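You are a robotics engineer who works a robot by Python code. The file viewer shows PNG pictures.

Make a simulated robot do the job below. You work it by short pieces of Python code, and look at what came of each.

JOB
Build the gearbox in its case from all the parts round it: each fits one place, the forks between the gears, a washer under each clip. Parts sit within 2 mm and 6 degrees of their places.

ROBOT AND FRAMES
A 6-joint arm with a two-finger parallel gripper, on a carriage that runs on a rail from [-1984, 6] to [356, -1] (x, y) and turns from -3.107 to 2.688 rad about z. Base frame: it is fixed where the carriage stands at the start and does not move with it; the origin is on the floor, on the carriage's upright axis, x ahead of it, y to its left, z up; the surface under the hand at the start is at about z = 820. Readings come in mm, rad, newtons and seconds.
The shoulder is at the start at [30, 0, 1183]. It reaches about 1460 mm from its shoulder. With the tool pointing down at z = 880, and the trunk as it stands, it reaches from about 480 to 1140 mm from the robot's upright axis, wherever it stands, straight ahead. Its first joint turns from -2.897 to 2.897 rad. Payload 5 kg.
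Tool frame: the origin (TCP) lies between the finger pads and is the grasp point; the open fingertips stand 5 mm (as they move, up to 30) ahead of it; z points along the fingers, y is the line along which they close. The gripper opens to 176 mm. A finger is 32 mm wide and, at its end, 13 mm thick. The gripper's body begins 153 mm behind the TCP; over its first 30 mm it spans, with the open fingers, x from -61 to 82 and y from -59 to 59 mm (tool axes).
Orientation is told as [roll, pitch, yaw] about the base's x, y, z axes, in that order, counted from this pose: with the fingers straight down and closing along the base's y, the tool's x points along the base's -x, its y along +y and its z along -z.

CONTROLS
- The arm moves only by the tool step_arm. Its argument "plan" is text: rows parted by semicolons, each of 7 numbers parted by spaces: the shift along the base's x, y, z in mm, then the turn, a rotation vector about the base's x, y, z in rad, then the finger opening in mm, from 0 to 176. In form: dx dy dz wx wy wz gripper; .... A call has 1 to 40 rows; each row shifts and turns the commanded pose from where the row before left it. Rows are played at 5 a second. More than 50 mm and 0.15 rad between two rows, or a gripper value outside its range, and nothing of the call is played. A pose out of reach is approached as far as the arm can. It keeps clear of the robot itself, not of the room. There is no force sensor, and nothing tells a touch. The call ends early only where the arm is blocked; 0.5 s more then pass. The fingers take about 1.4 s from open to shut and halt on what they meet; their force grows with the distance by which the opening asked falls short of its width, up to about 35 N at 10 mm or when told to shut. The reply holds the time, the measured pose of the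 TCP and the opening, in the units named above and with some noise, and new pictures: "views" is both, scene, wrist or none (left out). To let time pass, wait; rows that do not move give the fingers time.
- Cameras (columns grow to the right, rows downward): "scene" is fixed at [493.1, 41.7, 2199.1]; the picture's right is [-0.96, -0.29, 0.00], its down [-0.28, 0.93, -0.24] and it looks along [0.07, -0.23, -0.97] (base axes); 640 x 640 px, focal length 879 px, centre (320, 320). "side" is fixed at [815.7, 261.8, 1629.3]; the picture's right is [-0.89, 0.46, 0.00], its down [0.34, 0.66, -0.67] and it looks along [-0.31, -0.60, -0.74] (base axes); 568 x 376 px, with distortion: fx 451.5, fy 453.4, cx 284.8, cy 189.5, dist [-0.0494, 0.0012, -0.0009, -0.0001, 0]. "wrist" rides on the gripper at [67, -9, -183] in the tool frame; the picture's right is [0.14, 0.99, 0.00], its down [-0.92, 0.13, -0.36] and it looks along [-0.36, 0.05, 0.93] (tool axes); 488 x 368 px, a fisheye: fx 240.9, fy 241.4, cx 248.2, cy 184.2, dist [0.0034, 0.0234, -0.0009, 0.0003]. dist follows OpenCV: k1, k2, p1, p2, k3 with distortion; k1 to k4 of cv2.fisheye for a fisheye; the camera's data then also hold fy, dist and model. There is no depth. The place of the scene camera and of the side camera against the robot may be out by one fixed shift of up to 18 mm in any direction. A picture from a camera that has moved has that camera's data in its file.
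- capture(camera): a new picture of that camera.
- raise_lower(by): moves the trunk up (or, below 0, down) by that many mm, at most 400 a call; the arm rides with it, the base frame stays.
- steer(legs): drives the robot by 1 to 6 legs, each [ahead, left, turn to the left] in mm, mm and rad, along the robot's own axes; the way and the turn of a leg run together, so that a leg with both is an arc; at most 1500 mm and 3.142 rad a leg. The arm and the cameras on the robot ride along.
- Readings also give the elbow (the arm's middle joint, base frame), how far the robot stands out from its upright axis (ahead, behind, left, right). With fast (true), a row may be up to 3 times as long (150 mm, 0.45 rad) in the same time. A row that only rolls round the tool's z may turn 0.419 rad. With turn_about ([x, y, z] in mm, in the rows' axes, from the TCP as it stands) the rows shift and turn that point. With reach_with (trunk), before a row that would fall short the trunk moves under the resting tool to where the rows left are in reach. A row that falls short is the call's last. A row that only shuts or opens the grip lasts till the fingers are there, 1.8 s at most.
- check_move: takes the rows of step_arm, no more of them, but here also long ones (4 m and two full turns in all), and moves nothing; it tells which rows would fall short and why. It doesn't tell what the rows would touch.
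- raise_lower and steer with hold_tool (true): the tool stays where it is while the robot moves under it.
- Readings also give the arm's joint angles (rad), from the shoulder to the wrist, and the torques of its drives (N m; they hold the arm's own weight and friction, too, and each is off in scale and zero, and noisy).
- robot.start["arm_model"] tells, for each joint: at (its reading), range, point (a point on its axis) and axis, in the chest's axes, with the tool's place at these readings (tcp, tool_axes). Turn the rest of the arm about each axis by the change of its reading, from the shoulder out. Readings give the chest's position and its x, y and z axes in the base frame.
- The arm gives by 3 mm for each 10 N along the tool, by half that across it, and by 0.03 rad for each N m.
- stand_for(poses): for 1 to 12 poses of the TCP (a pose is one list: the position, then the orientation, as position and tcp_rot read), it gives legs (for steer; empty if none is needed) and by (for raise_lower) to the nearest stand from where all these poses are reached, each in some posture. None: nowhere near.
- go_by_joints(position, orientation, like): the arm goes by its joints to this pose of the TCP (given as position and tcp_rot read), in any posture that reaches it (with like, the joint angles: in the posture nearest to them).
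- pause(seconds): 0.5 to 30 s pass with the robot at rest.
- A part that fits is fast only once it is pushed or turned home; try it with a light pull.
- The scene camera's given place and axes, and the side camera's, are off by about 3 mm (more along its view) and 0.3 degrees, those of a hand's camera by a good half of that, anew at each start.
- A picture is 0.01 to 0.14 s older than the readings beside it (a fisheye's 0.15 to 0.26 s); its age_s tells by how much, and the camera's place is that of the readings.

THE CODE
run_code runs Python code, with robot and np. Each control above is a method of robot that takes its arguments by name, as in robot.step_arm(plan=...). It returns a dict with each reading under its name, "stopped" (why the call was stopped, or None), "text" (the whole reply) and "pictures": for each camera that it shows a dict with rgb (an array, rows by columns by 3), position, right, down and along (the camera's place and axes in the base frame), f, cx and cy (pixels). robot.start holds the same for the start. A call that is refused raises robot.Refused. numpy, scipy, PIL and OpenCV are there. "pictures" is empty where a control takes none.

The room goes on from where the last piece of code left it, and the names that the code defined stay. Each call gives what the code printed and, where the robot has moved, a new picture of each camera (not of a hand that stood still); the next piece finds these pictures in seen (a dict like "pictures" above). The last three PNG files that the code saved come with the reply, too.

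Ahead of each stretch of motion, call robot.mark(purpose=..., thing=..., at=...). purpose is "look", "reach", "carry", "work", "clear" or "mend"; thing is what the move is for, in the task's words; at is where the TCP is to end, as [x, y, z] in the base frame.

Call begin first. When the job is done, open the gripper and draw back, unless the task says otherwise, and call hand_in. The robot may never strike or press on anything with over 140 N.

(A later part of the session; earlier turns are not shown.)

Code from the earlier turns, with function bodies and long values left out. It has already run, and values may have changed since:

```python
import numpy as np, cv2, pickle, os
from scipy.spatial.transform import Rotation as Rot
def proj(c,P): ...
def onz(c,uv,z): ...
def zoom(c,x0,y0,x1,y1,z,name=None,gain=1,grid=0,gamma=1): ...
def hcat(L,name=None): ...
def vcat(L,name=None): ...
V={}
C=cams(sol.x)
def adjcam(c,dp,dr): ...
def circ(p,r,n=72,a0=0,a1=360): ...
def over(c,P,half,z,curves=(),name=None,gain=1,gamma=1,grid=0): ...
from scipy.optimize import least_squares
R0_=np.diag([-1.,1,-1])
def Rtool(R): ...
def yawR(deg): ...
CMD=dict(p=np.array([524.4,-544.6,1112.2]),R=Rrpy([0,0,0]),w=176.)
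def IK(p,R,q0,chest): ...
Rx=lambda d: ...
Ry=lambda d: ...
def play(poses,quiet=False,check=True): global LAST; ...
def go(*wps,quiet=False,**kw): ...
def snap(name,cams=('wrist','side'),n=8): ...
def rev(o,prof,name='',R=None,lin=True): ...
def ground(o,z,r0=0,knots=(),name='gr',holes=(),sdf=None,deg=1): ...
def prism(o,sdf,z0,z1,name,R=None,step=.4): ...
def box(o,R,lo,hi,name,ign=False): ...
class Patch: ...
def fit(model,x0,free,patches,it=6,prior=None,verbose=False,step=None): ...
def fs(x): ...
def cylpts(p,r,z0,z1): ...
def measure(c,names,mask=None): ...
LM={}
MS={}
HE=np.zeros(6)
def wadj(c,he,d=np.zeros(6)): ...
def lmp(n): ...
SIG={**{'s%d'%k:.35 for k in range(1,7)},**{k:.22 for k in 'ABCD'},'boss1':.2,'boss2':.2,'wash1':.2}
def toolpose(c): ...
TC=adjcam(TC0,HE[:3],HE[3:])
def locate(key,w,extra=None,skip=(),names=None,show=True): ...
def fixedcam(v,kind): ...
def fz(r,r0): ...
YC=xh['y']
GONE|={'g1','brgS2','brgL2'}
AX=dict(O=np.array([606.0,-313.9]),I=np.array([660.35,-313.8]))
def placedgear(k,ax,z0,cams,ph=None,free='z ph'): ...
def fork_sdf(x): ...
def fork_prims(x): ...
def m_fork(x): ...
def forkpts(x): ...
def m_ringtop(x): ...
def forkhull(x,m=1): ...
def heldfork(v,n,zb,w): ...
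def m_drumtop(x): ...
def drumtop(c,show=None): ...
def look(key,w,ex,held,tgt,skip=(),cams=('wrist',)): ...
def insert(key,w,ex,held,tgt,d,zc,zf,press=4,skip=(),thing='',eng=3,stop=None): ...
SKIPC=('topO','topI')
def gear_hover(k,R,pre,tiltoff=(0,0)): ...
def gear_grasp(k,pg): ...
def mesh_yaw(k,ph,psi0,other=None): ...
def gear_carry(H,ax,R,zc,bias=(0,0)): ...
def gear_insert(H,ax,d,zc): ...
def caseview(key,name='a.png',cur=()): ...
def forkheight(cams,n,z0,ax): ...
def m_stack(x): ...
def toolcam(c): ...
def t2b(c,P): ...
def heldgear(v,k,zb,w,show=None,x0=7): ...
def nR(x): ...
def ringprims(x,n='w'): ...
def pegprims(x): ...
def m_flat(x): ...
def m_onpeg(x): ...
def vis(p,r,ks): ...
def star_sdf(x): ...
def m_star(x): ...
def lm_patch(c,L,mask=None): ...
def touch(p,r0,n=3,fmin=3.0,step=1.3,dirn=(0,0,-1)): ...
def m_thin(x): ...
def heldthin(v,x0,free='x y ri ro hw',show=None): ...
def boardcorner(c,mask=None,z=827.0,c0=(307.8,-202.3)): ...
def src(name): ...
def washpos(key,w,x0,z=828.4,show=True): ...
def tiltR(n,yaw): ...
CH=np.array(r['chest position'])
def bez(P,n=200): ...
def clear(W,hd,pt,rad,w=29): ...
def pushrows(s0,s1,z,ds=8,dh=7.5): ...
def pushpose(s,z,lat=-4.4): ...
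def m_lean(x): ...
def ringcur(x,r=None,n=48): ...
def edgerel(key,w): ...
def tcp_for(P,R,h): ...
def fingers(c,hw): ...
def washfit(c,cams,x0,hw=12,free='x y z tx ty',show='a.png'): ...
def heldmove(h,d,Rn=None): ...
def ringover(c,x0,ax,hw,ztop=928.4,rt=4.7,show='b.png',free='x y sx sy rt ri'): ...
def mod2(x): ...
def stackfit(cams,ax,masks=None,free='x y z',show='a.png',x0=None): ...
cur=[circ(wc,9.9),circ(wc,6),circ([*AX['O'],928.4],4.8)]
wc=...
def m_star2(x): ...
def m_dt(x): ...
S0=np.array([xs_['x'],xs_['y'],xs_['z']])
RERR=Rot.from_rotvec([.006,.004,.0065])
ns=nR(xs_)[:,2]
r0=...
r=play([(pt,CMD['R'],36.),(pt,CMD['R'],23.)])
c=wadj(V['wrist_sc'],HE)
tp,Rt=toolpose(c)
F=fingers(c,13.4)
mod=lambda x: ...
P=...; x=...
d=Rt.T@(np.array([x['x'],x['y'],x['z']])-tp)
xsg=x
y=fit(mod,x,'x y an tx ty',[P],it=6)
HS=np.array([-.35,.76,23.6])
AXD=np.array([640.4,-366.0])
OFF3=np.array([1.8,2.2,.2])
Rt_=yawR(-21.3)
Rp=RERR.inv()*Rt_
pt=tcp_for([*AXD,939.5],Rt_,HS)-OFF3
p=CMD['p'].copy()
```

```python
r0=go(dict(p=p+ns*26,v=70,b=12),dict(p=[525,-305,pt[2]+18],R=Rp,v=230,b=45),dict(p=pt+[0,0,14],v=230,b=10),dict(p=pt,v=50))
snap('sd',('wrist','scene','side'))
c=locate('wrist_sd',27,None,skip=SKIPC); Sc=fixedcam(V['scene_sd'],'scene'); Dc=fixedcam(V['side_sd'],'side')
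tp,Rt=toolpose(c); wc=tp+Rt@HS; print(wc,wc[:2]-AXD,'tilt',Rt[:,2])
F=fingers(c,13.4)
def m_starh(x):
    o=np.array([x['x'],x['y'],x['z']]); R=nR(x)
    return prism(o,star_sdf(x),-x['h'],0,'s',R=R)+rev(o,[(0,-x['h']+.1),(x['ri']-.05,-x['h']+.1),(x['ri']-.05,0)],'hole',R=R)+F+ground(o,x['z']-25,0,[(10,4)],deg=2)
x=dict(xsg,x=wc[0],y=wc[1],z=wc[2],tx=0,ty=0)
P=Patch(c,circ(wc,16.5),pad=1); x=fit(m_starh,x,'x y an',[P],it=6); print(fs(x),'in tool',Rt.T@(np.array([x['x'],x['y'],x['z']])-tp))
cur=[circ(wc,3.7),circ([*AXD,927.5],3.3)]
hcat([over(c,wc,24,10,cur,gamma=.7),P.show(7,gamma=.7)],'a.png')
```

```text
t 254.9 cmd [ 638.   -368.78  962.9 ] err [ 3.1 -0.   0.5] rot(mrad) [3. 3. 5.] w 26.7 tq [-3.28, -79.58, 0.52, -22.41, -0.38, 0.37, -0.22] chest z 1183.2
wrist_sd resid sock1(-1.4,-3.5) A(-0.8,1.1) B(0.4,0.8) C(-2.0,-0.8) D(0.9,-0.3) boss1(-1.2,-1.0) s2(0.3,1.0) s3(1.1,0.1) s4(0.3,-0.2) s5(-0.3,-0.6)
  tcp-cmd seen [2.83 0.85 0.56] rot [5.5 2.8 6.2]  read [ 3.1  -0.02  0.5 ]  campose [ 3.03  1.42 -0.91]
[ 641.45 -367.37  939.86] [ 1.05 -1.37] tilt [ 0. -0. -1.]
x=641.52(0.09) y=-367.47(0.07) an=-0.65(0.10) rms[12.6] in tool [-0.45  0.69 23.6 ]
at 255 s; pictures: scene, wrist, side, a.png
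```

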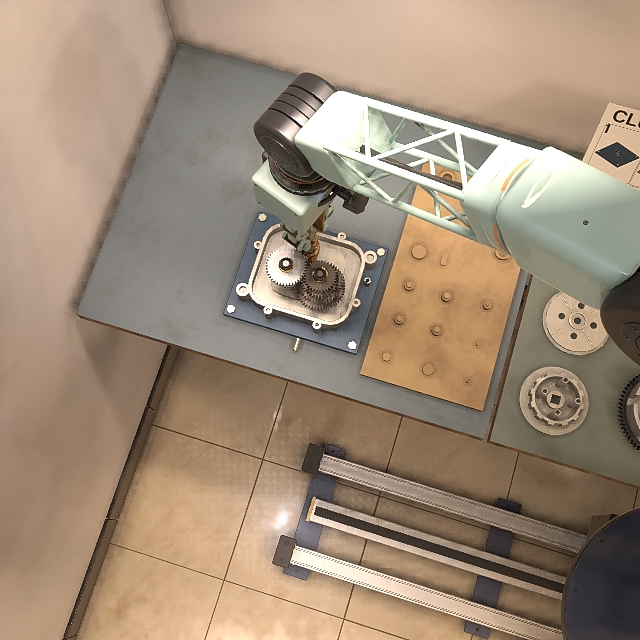

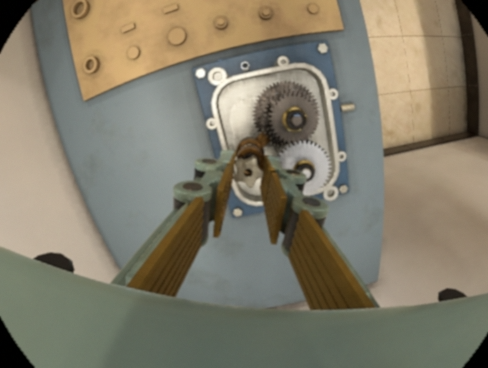

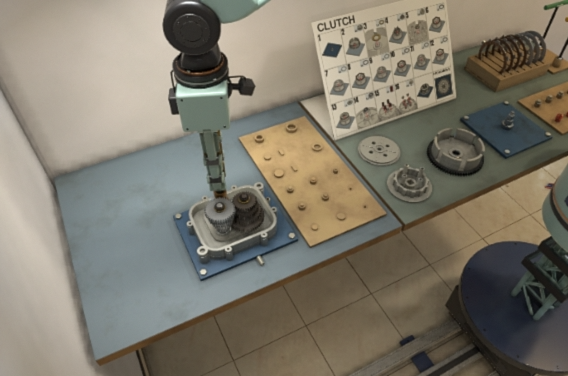

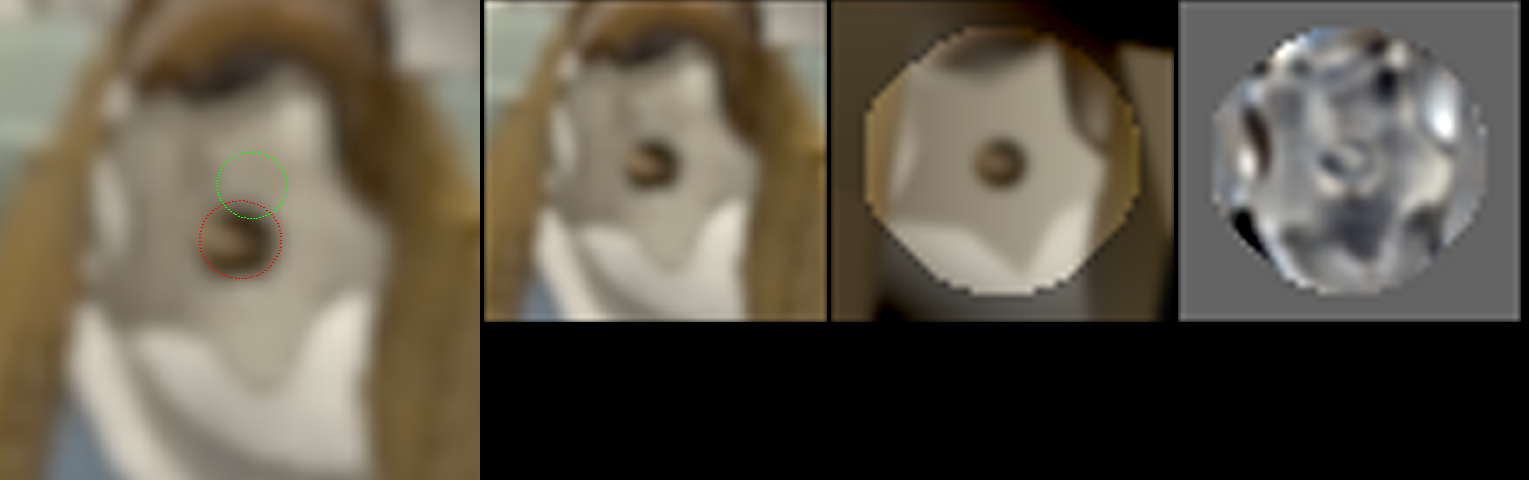

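```python
snap('sd2',('wrist',))
c=locate('wrist_sd2',27,None,skip=SKIPC)
tp,Rt=toolpose(c); wc=tp+Rt@HS; print(wc,wc[:2]-AXD)
cur=[np.concatenate([circ(lmp(n),LM[n]['x'].get('ro',LM[n]['x'].get('ri')),30) for n in MS['wrist_sd2']]),np.concatenate([circ([*AX[k],928.4],4.8) for k in 'OI'])]
over(c,[600,-330,862],110,5,cur,'a.png')
print({n:round(v[2],1) for n,v in MS['wrist_sd2'].items()})
```

```text
wrist_sd2 resid sock1(-1.3,-3.2) A(-1.0,1.3) B(0.5,1.0) C(-2.0,-0.7) D(1.0,-0.2) boss1(-1.2,-0.9) s2(0.3,1.0) s3(1.2,-0.1) s4(0.3,-0.1) s5(-0.3,-0.4)
  tcp-cmd seen [2.87 0.95 0.44] rot [5.6 2.8 6.2]  read [ 3.1  -0.02  0.5 ]  campose [ 3.03  1.42 -0.91]
[ 641.5  -367.26  939.74] [ 1.1  -1.26]
{'sock1': np.float64(6.4), 'A': np.float64(4.5), 'B': np.float64(6.2), 'C': np.float64(12.4), 'D': np.float64(6.2), 'boss1': np.float64(15.8), 's2': np.float64(3.8), 's3': np.float64(5.2), 's4': np.float64(3.9), 's5': np.float64(2.3)}
at 255 s; pictures: a.png
```

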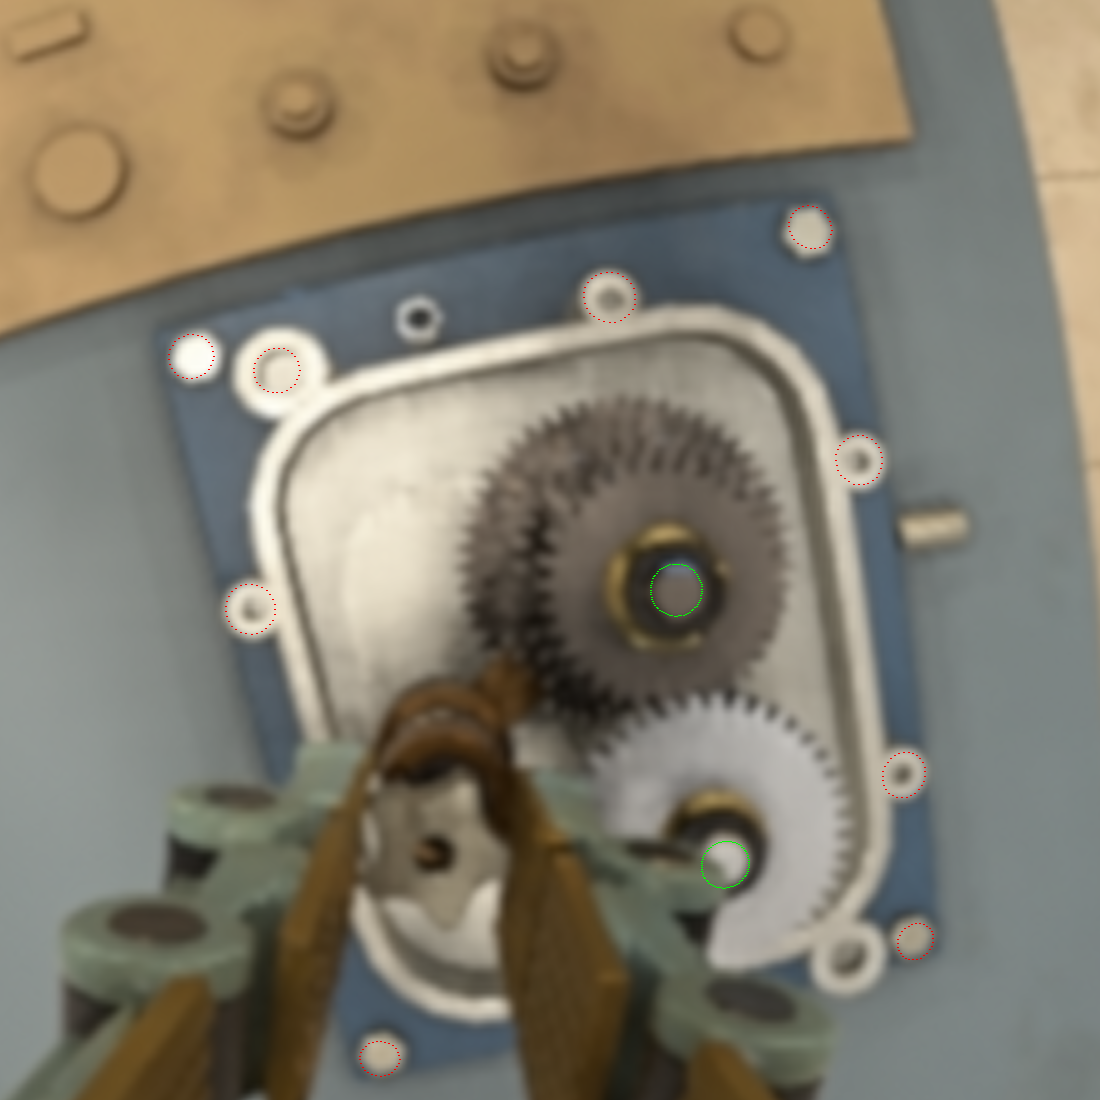

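```python
def locate2(key,w,extra=None,skip=(),tops='O',pri=(2,2,2.5,4,4,4),remeasure=True):
    c=locate(key,w,extra,skip=skip,show=False); c0=wadj(V[key],HE); m=V[key]['mask']
    for it in range(2):
        ms=measure(c,list(MS[key]),m); names=list(ms); P=[lmp(n) for n in ms]; uv=[v[0] for v in ms.values()]; sg=[SIG.get(n,.12)*1.3*(2 if v[2]>10 else 1) for n,v in ms.items()]
        for k in tops:
            def mod(x): return rev([x['x'],x['y'],928.4],[(0,0),(4.8,0),(4.8,-4.5),(6,-4.5),(9.9,-4.5)],'top')+ground([x['x'],x['y']],920,0,[],deg=1)
            Pk=Patch(c,circ([*AX[k],927],7.5),pad=0,mask=m); x=fit(mod,dict(x=AX[k][0],y=AX[k][1]),'x y',[Pk],it=6)
            names.append('top'+k); P.append(np.r_[AX[k],928.4]); uv.append(proj(c,[x['x'],x['y'],928.4])); sg.append(.2)
        P=np.array(P); uv=np.array(uv); sg=np.array(sg)
        def f(d):
            r=((proj(adjcam(c0,d[:3],d[3:]/1e3),P)-uv)/sg[:,None]).ravel(); return np.r_[np.sign(r)*np.sqrt(4*np.log1p(r*r/4)),d/pri]
        g=lambda d:np.r_[((proj(adjcam(c0,d[:3],d[3:]/1e3),P)-uv)/sg[:,None]).ravel(),d/pri]
        d=least_squares(f,least_squares(g,np.zeros(6),loss='soft_l1').x).x; c=adjcam(c0,d[:3],d[3:]/1e3)
    C[key]=c; tp,Rt=toolpose(c); cm=V[key]['cmd']
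    print(key,' '.join('%s(%.1f,%.1f)'%(n,*(onz(c,u,p[2])-p)[:2]) for n,p,u in zip(names,P,uv)))
    print('  tcp-cmd seen',np.round(tp-cm['p'],2),'rot',np.round((Rot.from_matrix(Rt@R0_)*cm['R'].inv()).as_rotvec()*1e3,1),'read',np.round(np.array(V[key]['r']['position'])-cm['p'],1)); return c
c=locate2('wrist_sd2',27,skip=SKIPC); tp,Rt=toolpose(c); wc=tp+Rt@HS; print(wc,wc[:2]-AXD)
c=locate2('wrist_sd',27,skip=SKIPC+('sock1',)); tp,Rt=toolpose(c); wc=tp+Rt@HS; print(wc,wc[:2]-AXD)
```

```text
wrist_sd2 sock1(0.3,0.4) A(0.0,0.1) B(-0.4,-0.0) C(-1.2,-0.3) D(0.1,-0.1) boss1(-0.1,-0.1) s2(-0.3,-0.1) s3(0.0,-0.3) s4(-0.3,-0.3) s5(-0.3,-0.4) topO(0.3,0.2)
  tcp-cmd seen [1.78 0.17 3.04] rot [ 6.2 -0.4  6.3] read [ 3.1 -0.   0.5]
[ 640.48 -368.02  942.34] [ 0.08 -2.02]
wrist_sd A(-0.1,0.2) B(-0.3,0.0) C(-1.1,-0.2) D(0.1,-0.1) boss1(-0.1,-0.0) s2(-0.3,-0.1) s3(0.1,-0.3) s4(-0.2,-0.3) s5(-0.1,-0.2) topO(0.2,0.1)
  tcp-cmd seen [1.72 0.12 2.83] rot [ 7.1 -1.3  6.6] read [ 3.1 -0.   0.5]
[ 640.44 -368.05  942.14] [ 0.04 -2.05]
at 255 s; pictures: none, as the robot has not moved
```

```python
r0=go(dict(p=CMD['p']+[-.1,1.9,-4.5],v=20),quiet=True)
snap('se',('wrist',)); c=locate2('wrist_se',27,skip=SKIPC+('C',)); tp,Rt=toolpose(c); wc=tp+Rt@HS; print(wc,wc[:2]-AXD)
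over(c,wc,22,11,[circ(wc,3.7),circ([*AXD,927.5],3.3)],'a.png',gamma=.7)
```

```text
wrist_se sock1(0.2,0.3) A(-0.2,0.0) B(-0.4,-0.0) D(0.0,-0.1) boss1(-0.0,-0.2) s2(-0.1,-0.2) s3(0.3,-0.1) s4(-0.2,-0.2) s5(0.2,0.1) topO(0.1,0.1)
  tcp-cmd seen [ 0.55  0.97 -0.83] rot [5.3 1.4 6.3] read [0.6 0.6 0.4]
[ 639.12 -365.35  933.97] [-1.28  0.65]
at 256 s; pictures: scene, wrist, side, a.png
```

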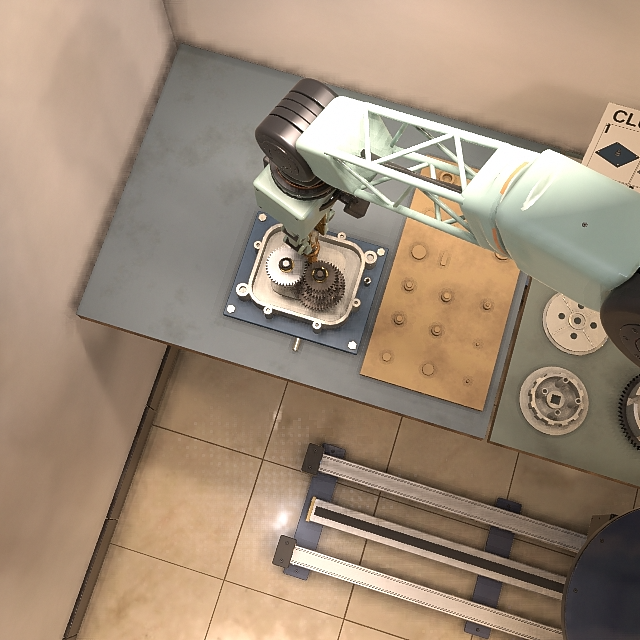

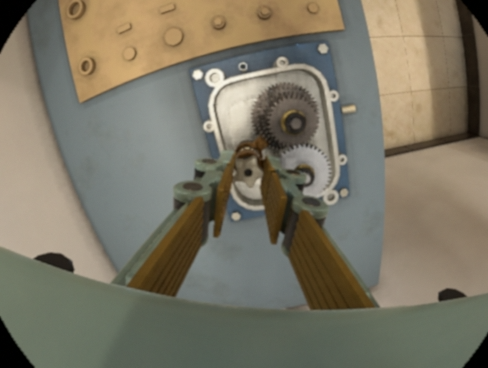

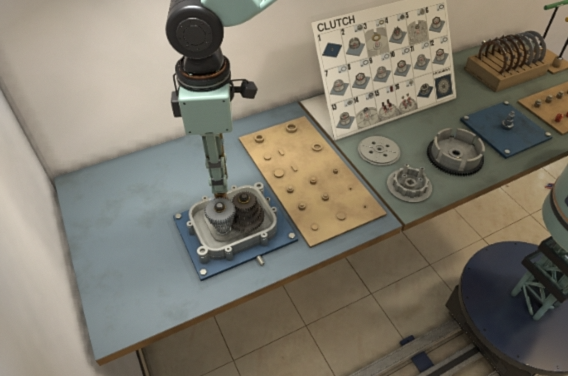

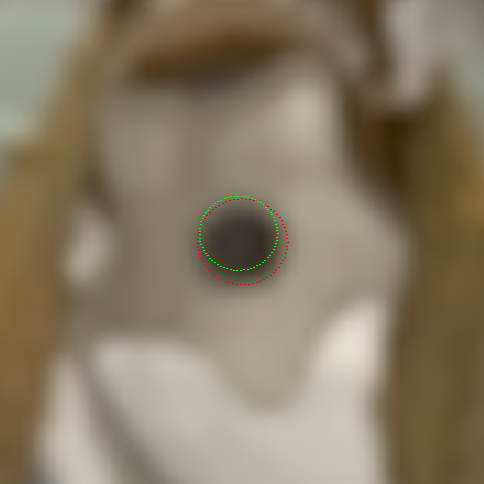

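```python
r1=go(dict(p=CMD['p']+[1.1,-.55,.3],v=10),quiet=True); print(fz(r1,r0))
snap('sf',('wrist',)); c=locate2('wrist_sf',27,skip=SKIPC+('C',)); tp,Rt=toolpose(c); wc=tp+Rt@HS; d=wc[:2]-AXD; print(wc,d)
L=[over(c,wc,22,11,[circ(wc,3.7),circ([*AXD,927.5],3.3)],gamma=.7)]
if np.hypot(*d)<.9:
    p=CMD['p'].copy()
    r=go(dict(p=p+[-d[0],-d[1],-.6],v=10,b=.3),dict(p=p+[-d[0],-d[1],930.5-wc[2]],v=12),quiet=True); print('force',fz(r,r1))
    snap('sg',('wrist',)); c=locate2('wrist_sg',27,skip=SKIPC+('C',)); tp,Rt=toolpose(c); wc=tp+Rt@HS; print(wc,wc[:2]-AXD)
    L.append(over(c,wc,22,11,[circ(wc,3.7),circ([*AXD,927.5],3.3)],gamma=.7))
hcat(L,'a.png')
```

```text
1.3297438050193906
wrist_sf sock1(0.3,0.4) A(0.1,-0.0) B(-0.5,-0.0) D(-0.1,-0.1) boss1(-0.1,-0.1) s2(-0.0,0.1) s3(-0.1,-0.1) s4(-0.2,-0.1) s5(-0.5,-0.3) topO(0.3,0.1)
  tcp-cmd seen [ 0.13  2.32 -1.23] rot [5.3 1.  6.4] read [ 1.4  1.2 -0.7]
[ 639.8  -364.55  933.87] [-0.6   1.45]
at 256 s; pictures: scene, wrist, side, a.png
```

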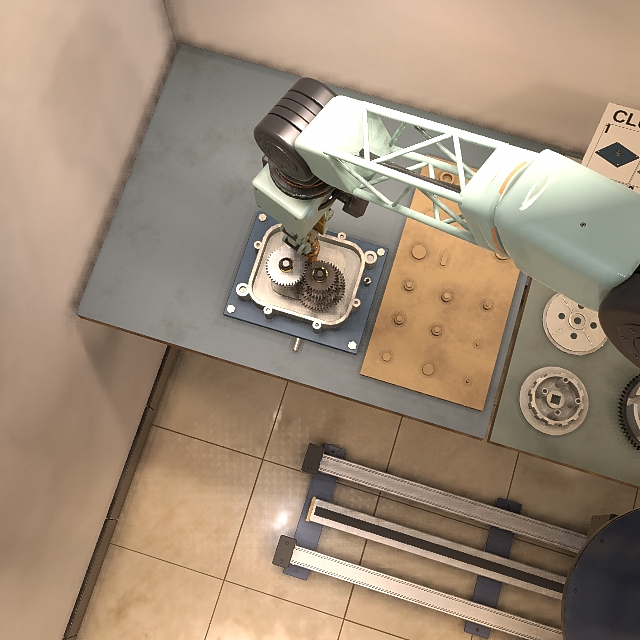

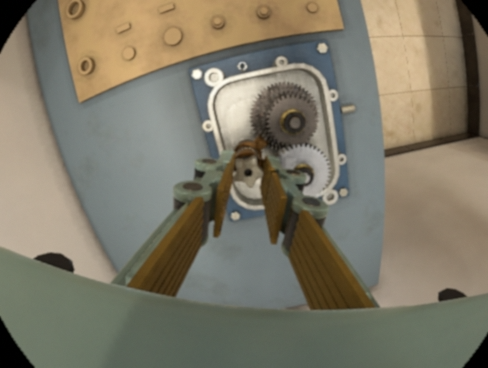

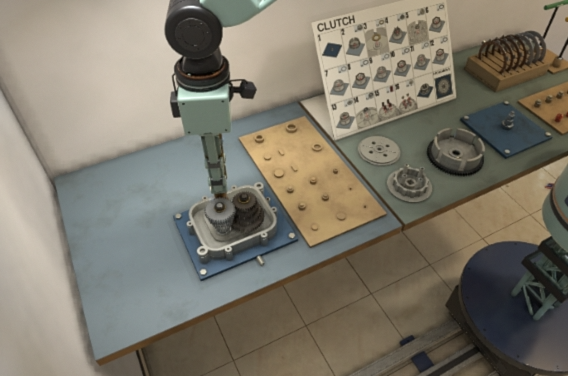

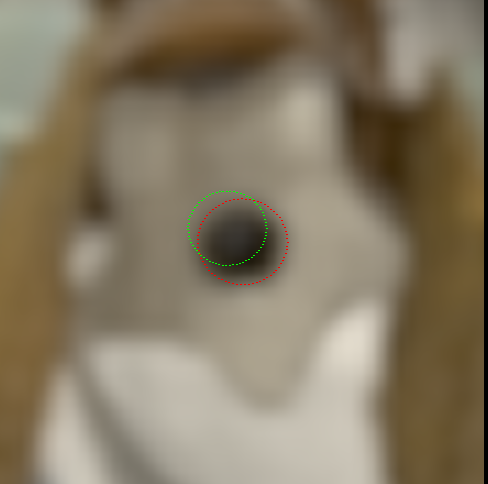

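```python
p=CMD['p'].copy()
r=go(dict(p=p+[.6,-1.3,-.2],v=10,b=.3),dict(p=p+[.6,-1.3,-3.6],v=12),quiet=True); print('force',fz(r,r1),fz(r,r0))
snap('sg',('wrist',)); c=locate2('wrist_sg',27,skip=SKIPC+('C',)); tp,Rt=toolpose(c); wc=tp+Rt@HS; print(wc,wc[:2]-AXD)
over(c,wc,22,11,[circ(wc,3.7),circ([*AXD,927.5],3.3)],'a.png',gamma=.7)
```

```text
force -5.067505756720005 -3.740017110608878
wrist_sg sock1(0.4,0.5) A(-0.5,0.2) B(-0.4,-0.1) D(0.0,-0.2) boss1(0.0,-0.2) s2(-0.2,-0.2) s3(-0.1,-0.3) s4(-0.2,-0.2) s5(0.4,0.3) topO(0.1,0.2)
  tcp-cmd seen [ 0.    2.29 -0.3 ] rot [5.7 1.3 6.7] read [ 1.1  3.  -0.2]
[ 640.27 -365.86  931.2 ] [-0.13  0.14]
at 257 s; pictures: scene, wrist, side, a.png
```

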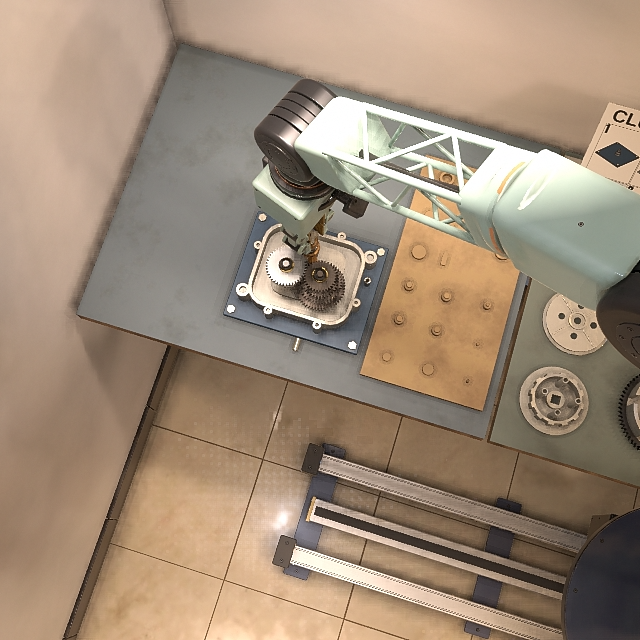

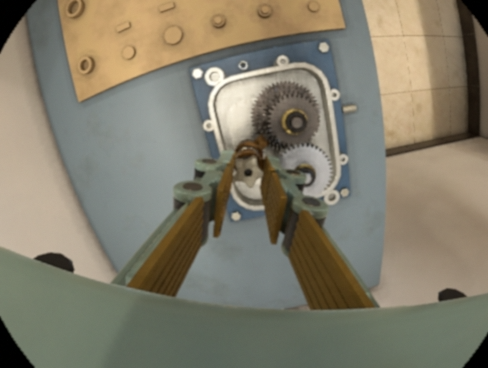

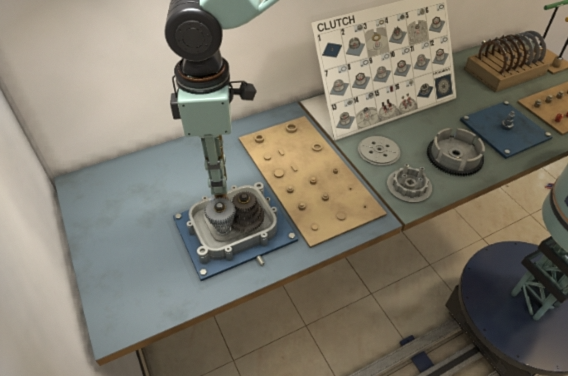

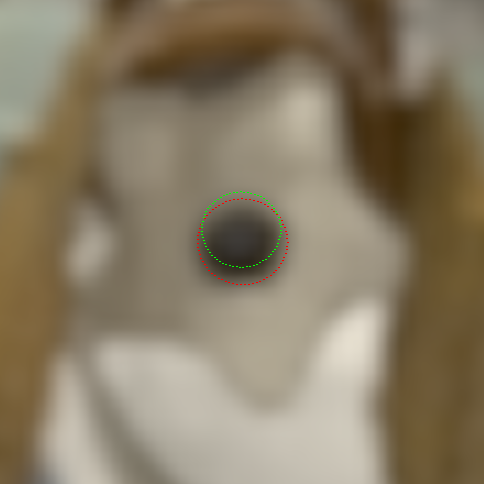

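```python
r2=r; robot.mark(purpose="work",thing="star",at=list(np.round(tp-[0,0,6.3],1)))
r=go(dict(p=CMD['p']+[0,0,-11],v=16),quiet=True); print('force',fz(r,r2),fz(r,r0),r['width'])
snap('sh',('wrist',)); c=locate2('wrist_sh',27,skip=SKIPC+('C',)); tp,Rt=toolpose(c); wc=tp+Rt@HS; print(wc,wc[:2]-AXD)
u=proj(TC,HS); hcat([zoom(V[k],u[0]-22,u[1]-22,u[0]+22,u[1]+22,11,gamma=.7,grid=5) for k in('wrist_sg','wrist_sh')],'a.png')
```

```text
force 8.375807290549298 4.6357216015098786 26.5
wrist_sh sock1(0.2,0.4) A(-0.1,0.1) B(-0.6,0.1) D(0.0,0.1) boss1(0.1,-0.4) boss2(-0.1,-0.2) s2(0.1,-0.2) s3(-0.4,-0.2) s4(-0.1,-0.1) s5(-0.1,-0.3) topO(0.1,0.2)
  tcp-cmd seen [0.18 1.8  3.72] rot [ 6.4 -3.1  6.1] read [1.5 0.9 1.3]
[ 640.55 -366.34  924.23] [ 0.15 -0.34]
at 258 s; pictures: scene, wrist, side, a.png
```

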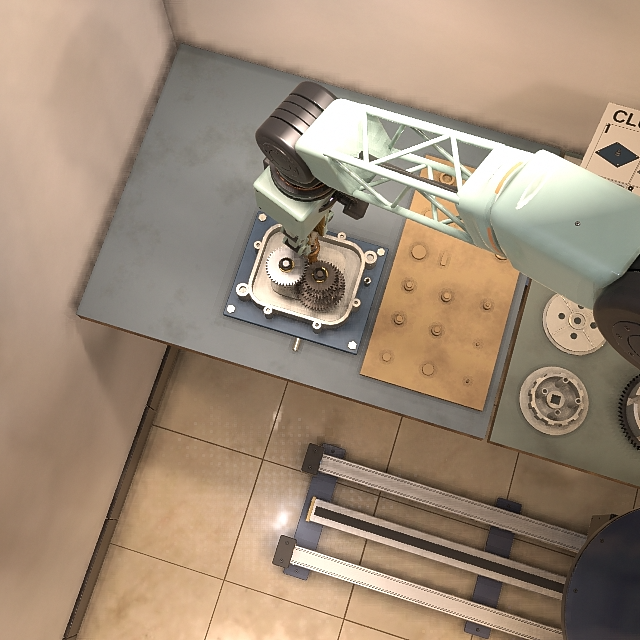

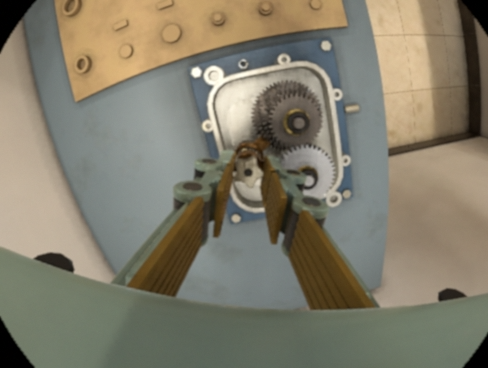

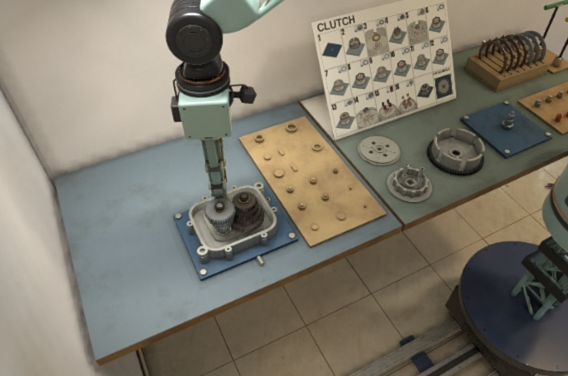

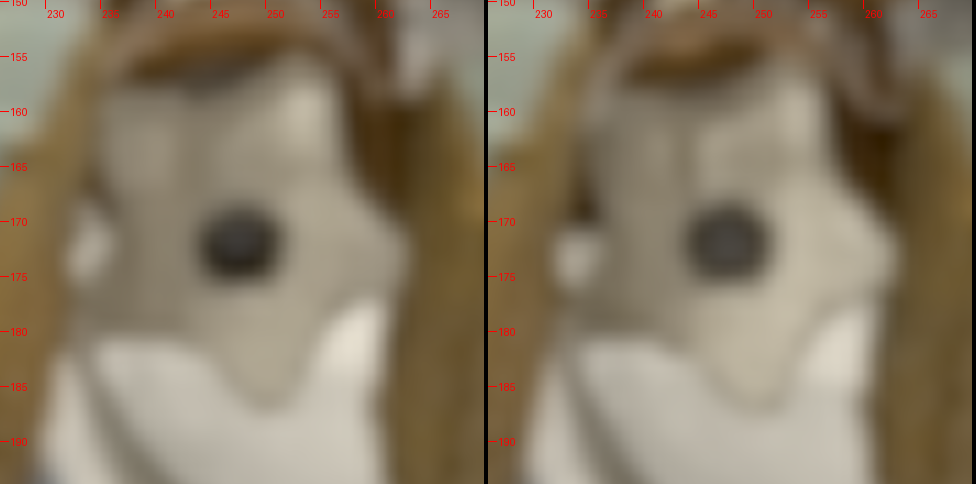

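```python
r3=r; r=go(dict(p=CMD['p']+[0,0,-3.5],v=14),quiet=True); print('force',fz(r,r2),fz(r,r0),'read dz',r['position'][2]-r3['position'][2])
snap('si',('wrist',)); c=locate2('wrist_si',27,skip=SKIPC+('C',)); tp,Rt=toolpose(c); wc=tp+Rt@HS; print(wc,wc[:2]-AXD)
u=proj(TC,HS); hcat([zoom(V[k],u[0]-22,u[1]-22,u[0]+22,u[1]+22,11,gamma=.7,grid=5) for k in('wrist_sh','wrist_si')],'a.png')
# the two dowels, from the pictures so far
D1=np.array([537.8,-348,848]); D2=np.array([617,-220,825])
vcat([hcat([over(C[k],D1-[0,0,8],22,8,gamma=.8) for k in('wrist_w2a','wrist_c2a','wrist_c1a','wrist_c1d')]),hcat([over(C[k],D2,22,8,gamma=.8) for k in('wrist_w1p','wrist_w2d','wrist_c2d','wrist_c1d')])],'b.png')
```

```text
force 8.590163595764464 4.8458880322110485 read dz -3.6000000000000227
wrist_si sock1(0.3,0.4) A(0.0,0.1) B(-0.5,0.0) D(0.1,-0.1) boss1(0.1,-0.2) boss2(-0.2,-0.2) s2(-0.3,0.1) s3(-0.4,0.0) s4(-0.3,-0.4) s5(0.0,-0.0) topO(0.2,0.2)
  tcp-cmd seen [0.4  1.69 4.06] rot [ 5.6 -2.4  6.3] read [2.1 1.5 1.2]
[ 640.76 -366.47  921.06] [ 0.36 -0.47]
at 259 s; pictures: scene, wrist, side, a.png, b.png
```

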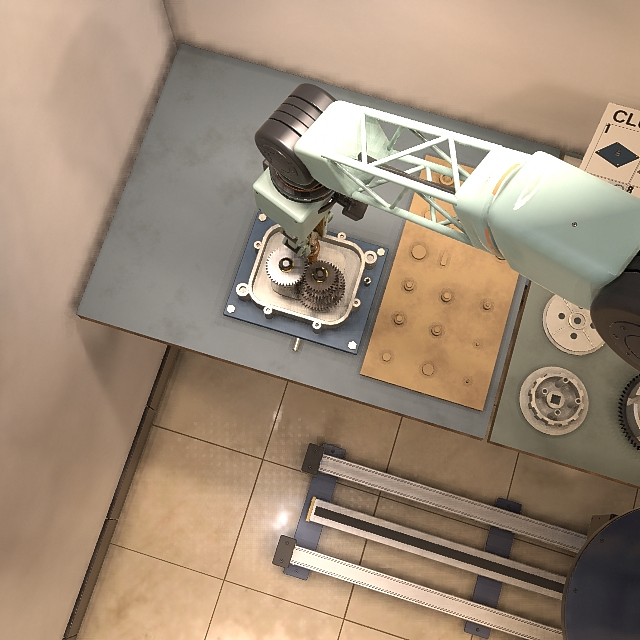

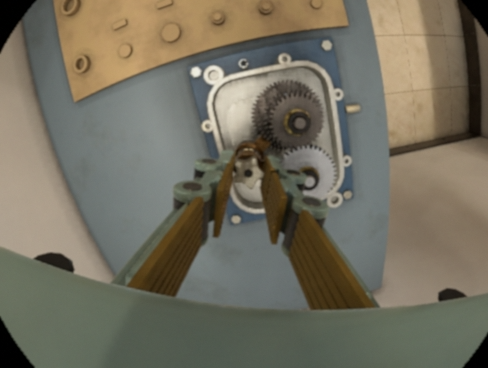

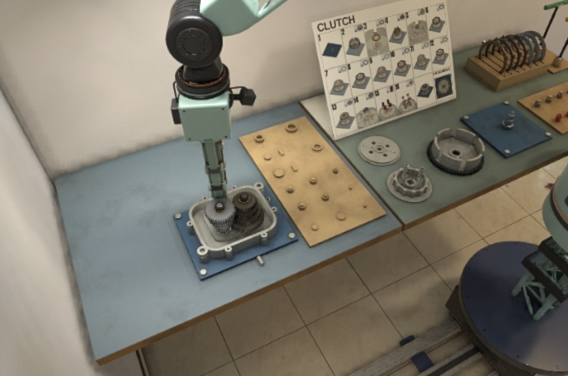

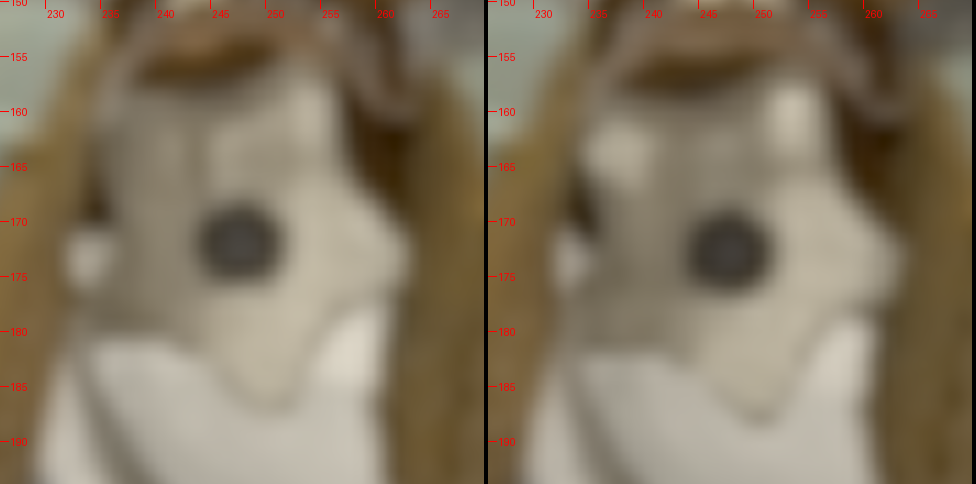

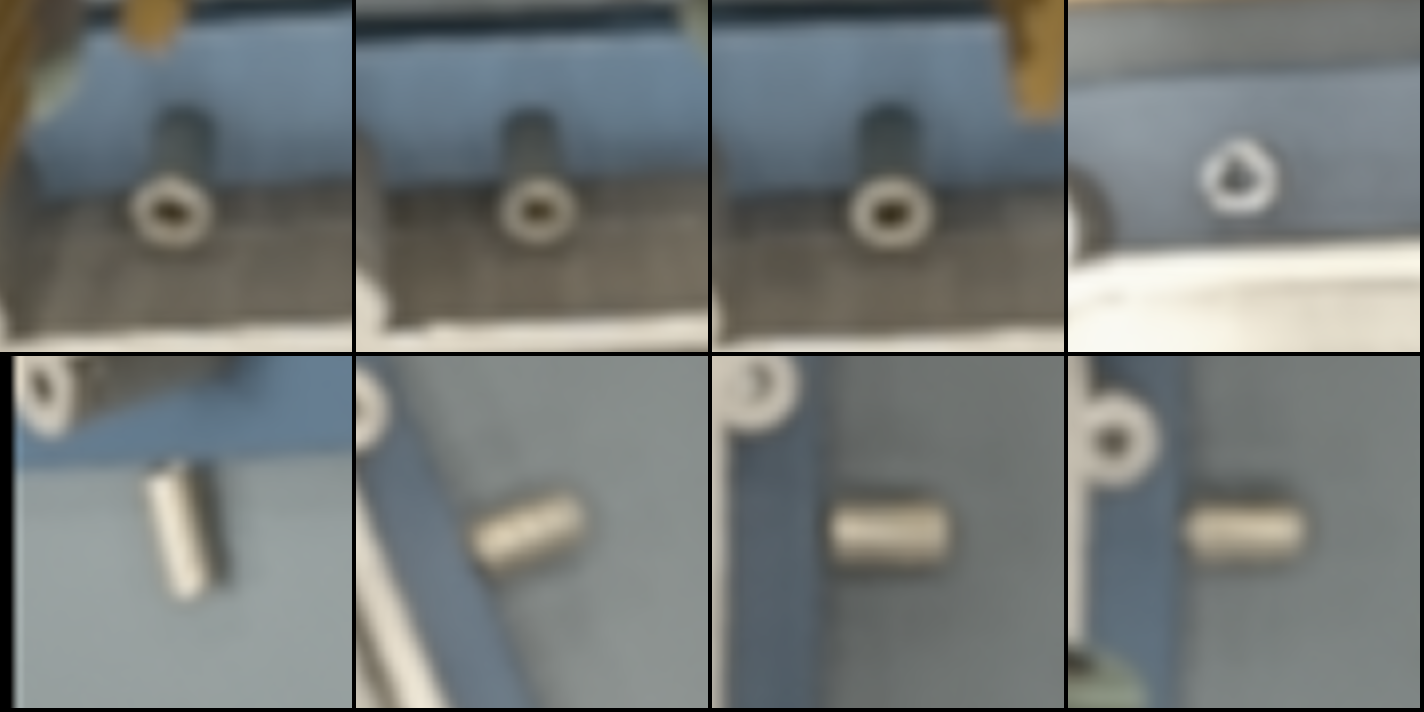

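```python
r4=r; p=CMD['p'].copy()
r=play([(p,CMD['R'],15.),(p+[0,0,-2],CMD['R'],15.),(p+[0,0,-4.5],CMD['R'],15.)],quiet=True); print('force',fz(r,r2),fz(r,r0),'read dz',r['position'][2]-r4['position'][2],r['width'])
snap('sj',('wrist',)); c=locate2('wrist_sj',27,skip=SKIPC+('C',)); tp,Rt=toolpose(c); wc=tp+Rt@HS; print(wc,wc[:2]-AXD)
u=proj(TC,HS); hcat([zoom(V[k],u[0]-22,u[1]-22,u[0]+22,u[1]+22,11,gamma=.7,grid=5) for k in('wrist_si','wrist_sj')],'a.png')
# dowel fits
def m_dow1(x):
    o=[x['x'],x['y'],x['z']]
    return rev(o,[(x['ri'],-x['h']),(x['ri'],0),(x['ro'],0),(x['ro'],-x['h'])],'d')+box([0,0,0],None,[x['wx'],-400,829.5],[x['wx']+5,-280,862.8],'wall')+ground(o,829.5,0,[(x['ro'],4)])
x=dict(x=537.8,y=-348,z=848,h=18.5,ri=2.7,ro=5,wx=551)
Ps=[Patch(C[k],cylpts([537.8,-348],5.5,829.5,848),pad=2) for k in('wrist_w2a','wrist_c2a','wrist_c1a','wrist_c1d','wrist_c2d','wrist_w2e','wrist_sd','wrist_w1u')]
xd1=fit(m_dow1,x,'x y z h ri ro wx',Ps,it=8); print(fs(xd1))
def m_dow2(x):
    R=(Rot.from_rotvec([0,0,x['an']/10])*Rx(-90)).as_matrix(); o=[x['x'],x['y'],x['z']]
    return rev(o,[(x['ri'],-x['l']/2),(x['ri'],x['l']/2),(x['ro'],x['l']/2),(x['ro'],-x['l']/2),(x['ri'],-x['l']/2)],'d',R=R)+box([0,0,0],None,[500,-300,800],[700,x['py'],829.5],'plate')+ground(o,819.8,0,[(0,9)],deg=2)
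x=dict(x=617,y=-221,z=824.8,l=19,ri=2.7,ro=5,an=-1.7,py=-233)
Ps2=[Patch(k,cylpts([617,-222],13,820,829),pad=1) for k in [C[k] for k in('wrist_w1p','wrist_w2e','wrist_c2d','wrist_c1d','wrist_sd')]+[fixedcam(V['side_sa'],'side'),fixedcam(V['scene_sa'],'scene')]]
xd2=fit(m_dow2,x,'x y z l ro an py',Ps2,it=8); print(fs(xd2))
hcat([vcat([P.show(int(150/P.wd)+1) for P in Ps[::2]]),vcat([P.show(int(150/P.wd)+1) for P in Ps2[1::2]+Ps2[-1:]])],'b.png')
```

```text
force 15.787476452540218 12.047697657646674 read dz -0.09999999999990905 26.5
wrist_sj sock1(0.3,0.4) A(0.3,-0.0) B(-0.4,0.1) D(-0.0,0.0) boss1(0.0,-0.3) boss2(-0.3,-0.2) s2(0.0,-0.1) s3(-0.5,-0.1) s4(-0.1,-0.2) s5(-0.2,-0.3) topO(0.1,0.2)
  tcp-cmd seen [0.68 1.63 5.89] rot [ 4.3 -2.3  6.5] read [2.1 1.6 5.6]
[ 641.03 -366.56  918.39] [ 0.63 -0.56]
x=537.83(0.02) y=-347.64(0.02) z=848.44(0.04) h=18.50(5.00) ri=2.82(0.05) ro=5.43(0.04) wx=548.23(0.03) rms[3.3, 4.1, 3.0, 4.4, 4.8, 8.2, 4.1, 3.1]
x=616.28(0.08) y=-220.36(0.05) z=822.27(0.09) l=20.00(0.10) ro=4.99(0.06) an=0.08(0.04) py=-232.28(0.05) rms[3.7, 4.1, 3.8, 3.8, 3.6, 8.0, 15.1]
at 260 s; pictures: scene, wrist, side, a.png, b.png
```

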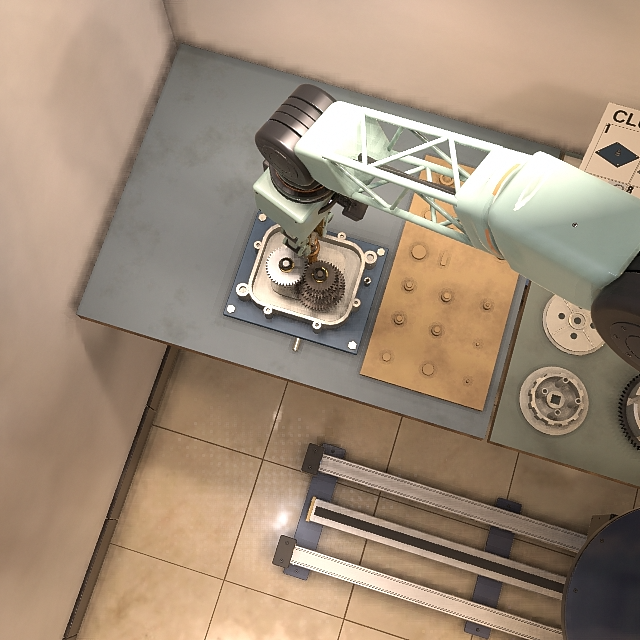

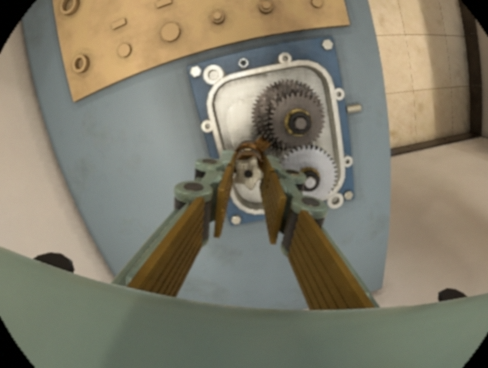

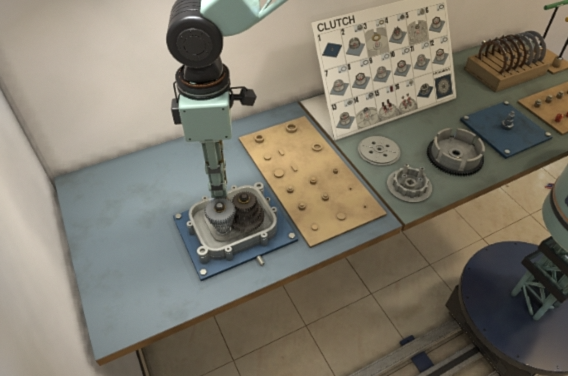

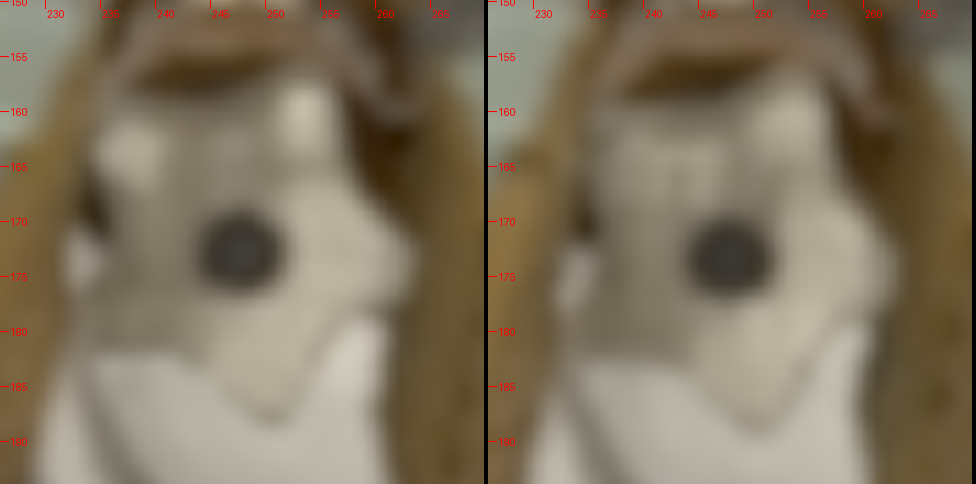

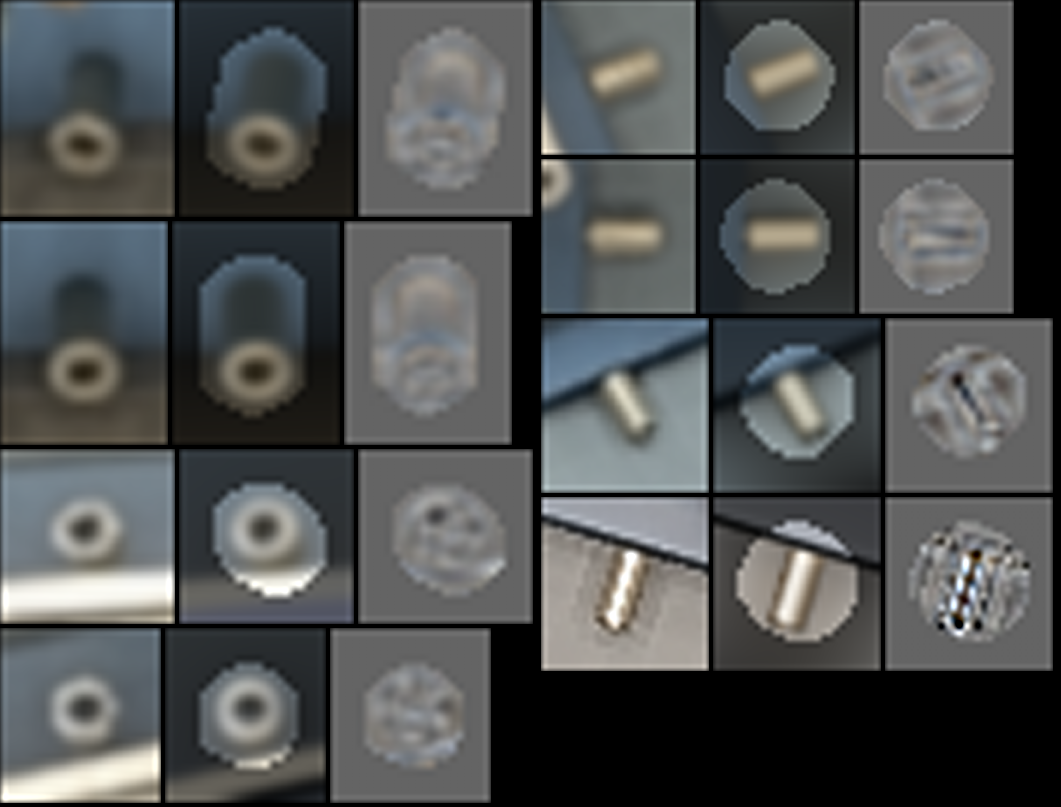

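```python
def m_boss(x):
    o=[x['x'],x['y'],x['z']]
    return rev(o,[(0,-x['d']),(x['ri'],-x['d']),(x['ri'],0),(x['ro'],0),(x['ro'],-30)],'b')+ground(o,x['z']-.05,x['ro']-1.5,[])
for n,kk in(('boss1',('wrist_c2a','wrist_c1a','wrist_c1d','wrist_c2d','wrist_w1u','wrist_w1v','wrist_sd','wrist_w2e')),('boss2',('wrist_w1u','wrist_w1v','wrist_sj','wrist_si'))):
    b=lmp(n); Ps=[Patch(C[k],circ(b,8.5),pad=0) for k in kk]
    mod=lambda x:rev([x['x'],x['y'],x['z']],[(0,-x['d']),(x['ri'],-x['d']),(x['ri'],0),(14,0)],'b')
    y=fit(mod,dict(x=b[0],y=b[1],z=b[2],d=7,ri=5.2),'x y d ri',Ps,it=10); print(n,fs(y))
    hcat([vcat([P.show(int(130/P.wd)+1) for P in Ps[i::2]]) for i in(0,1)],'a.png' if n=='boss1' else 'b.png')
D1=np.array([537.83,-347.64,848.4])
def fingerpts(w):
    L=[]
    for s in(-1,1):
        for h in np.arange(0,60,1.5):
            t=13+10*min(h/33,1); hw=16+4*min(h/33,1)
            for xx in np.linspace(-hw,hw,14):
                for yy in(0,t/2,t): L.append([xx,YC+s*(w/2+yy),29.5-h])
    return np.array(L)
FP=fingerpts(16)
def clr(Pw):
    low=Pw[:,2]<863.3; Q=Pw[low]
    if not len(Q): return 99,99,99
    return (548.2-Q[Q[:,1]>-372,0].max() if (Q[:,1]>-372).any() else 99,np.hypot(Q[:,0]-543.9,Q[:,1]+381.7).min()-11,Q[:,2].min()-828.5)
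for lean in(0,10,15,20):
    for yw in(0,-6,-10,-14,-18):
        R=yawR(yw)*Ry(-lean); Rt_=Rtool(R); h=np.array([-12,YC,29.5]); tp_=D1-[0,0,7]-Rt_@h
        cs=np.array([clr(tp_+[0,0,dz]+FP@Rt_.T) for dz in(0,4,8,12,16)]).min(0)
        print(lean,yw,np.round(cs,1),np.round(IK(tp_,R,[.45,.8,0,1.8,0,.4,-.3],CH)[0],2))
```

```text
boss1 x=543.93(0.02) y=-381.749(0.019) d=7.55(0.15) ri=5.32(0.02) rms[7.5, 5.2, 3.8, 3.8, 2.5, 6.9, 3.8, 3.6]
boss2 x=720.58(0.04) y=-272.69(0.04) d=6.38(0.23) ri=5.14(0.04) rms[4.2, 5.0, 3.0, 2.3]
0 0 [ 3.8 -4.3 12.9] [ 0.42  0.89  0.    1.61  0.    0.64 -0.42]
0 -6 [ 1.  -4.4 12.9] [ 0.42  0.89  0.    1.61  0.    0.64 -0.31]
0 -10 [-0.8 -3.6 12.9] [ 0.42  0.89  0.    1.61  0.    0.64 -0.24]
0 -14 [-2.6 -2.3 12.9] [ 0.42  0.89  0.    1.61  0.    0.64 -0.17]
0 -18 [-4.3 -0.8 12.9] [ 0.42  0.89  0.    1.61  0.    0.64 -0.1 ]
10 0 [ 6.4 -3.5  8. ] [ 0.45  0.85  0.    1.76  0.2   0.38 -0.64]
10 -6 [ 4.3 -2.   8. ] [ 0.44  0.85  0.    1.77  0.16  0.37 -0.49]
10 -10 [ 2.8 -0.6  8. ] [ 0.44  0.84  0.    1.77  0.13  0.36 -0.38]
10 -14 [1.  1.1 8. ] [ 0.43  0.84  0.    1.77  0.09  0.35 -0.27]
10 -18 [-0.7  2.9  8. ] [ 0.43  0.84  0.    1.78  0.06  0.35 -0.16]
15 0 [ 6.5 -2.3  5.7] [ 0.47  0.83  0.    1.83  0.46  0.27 -0.9 ]
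15 -6 [ 4.3 -0.4  5.7] [ 0.46  0.83  0.    1.84  0.38  0.24 -0.72]
15 -10 [2.9 1.1 5.7] [ 0.45  0.83  0.    1.85  0.32  0.22 -0.58]
15 -14 [1.5 2.8 5.7] [ 0.44  0.83  0.    1.85  0.24  0.21 -0.42]
15 -18 [0.2 4.3 5.7] [ 0.43  0.83  0.    1.85  0.15  0.2  -0.26]
20 0 [ 6.6 -1.2  3.3] [ 0.49  0.83  0.    1.89  0.98  0.19 -1.44]
20 -6 [4.4 1.  3.3] [ 0.47  0.82  0.    1.91  0.99  0.15 -1.33]
20 -10 [3.  2.4 3.3] [ 0.46  0.82  0.    1.92  0.96  0.12 -1.22]
20 -14 [1.6 3.6 3.3] [ 0.45  0.82  0.    1.92  0.87  0.09 -1.06]
20 -18 [0.3 4.7 3.3] [ 0.43  0.82  0.    1.93  0.68  0.07 -0.79]
at 260 s; pictures: a.png, b.png
```

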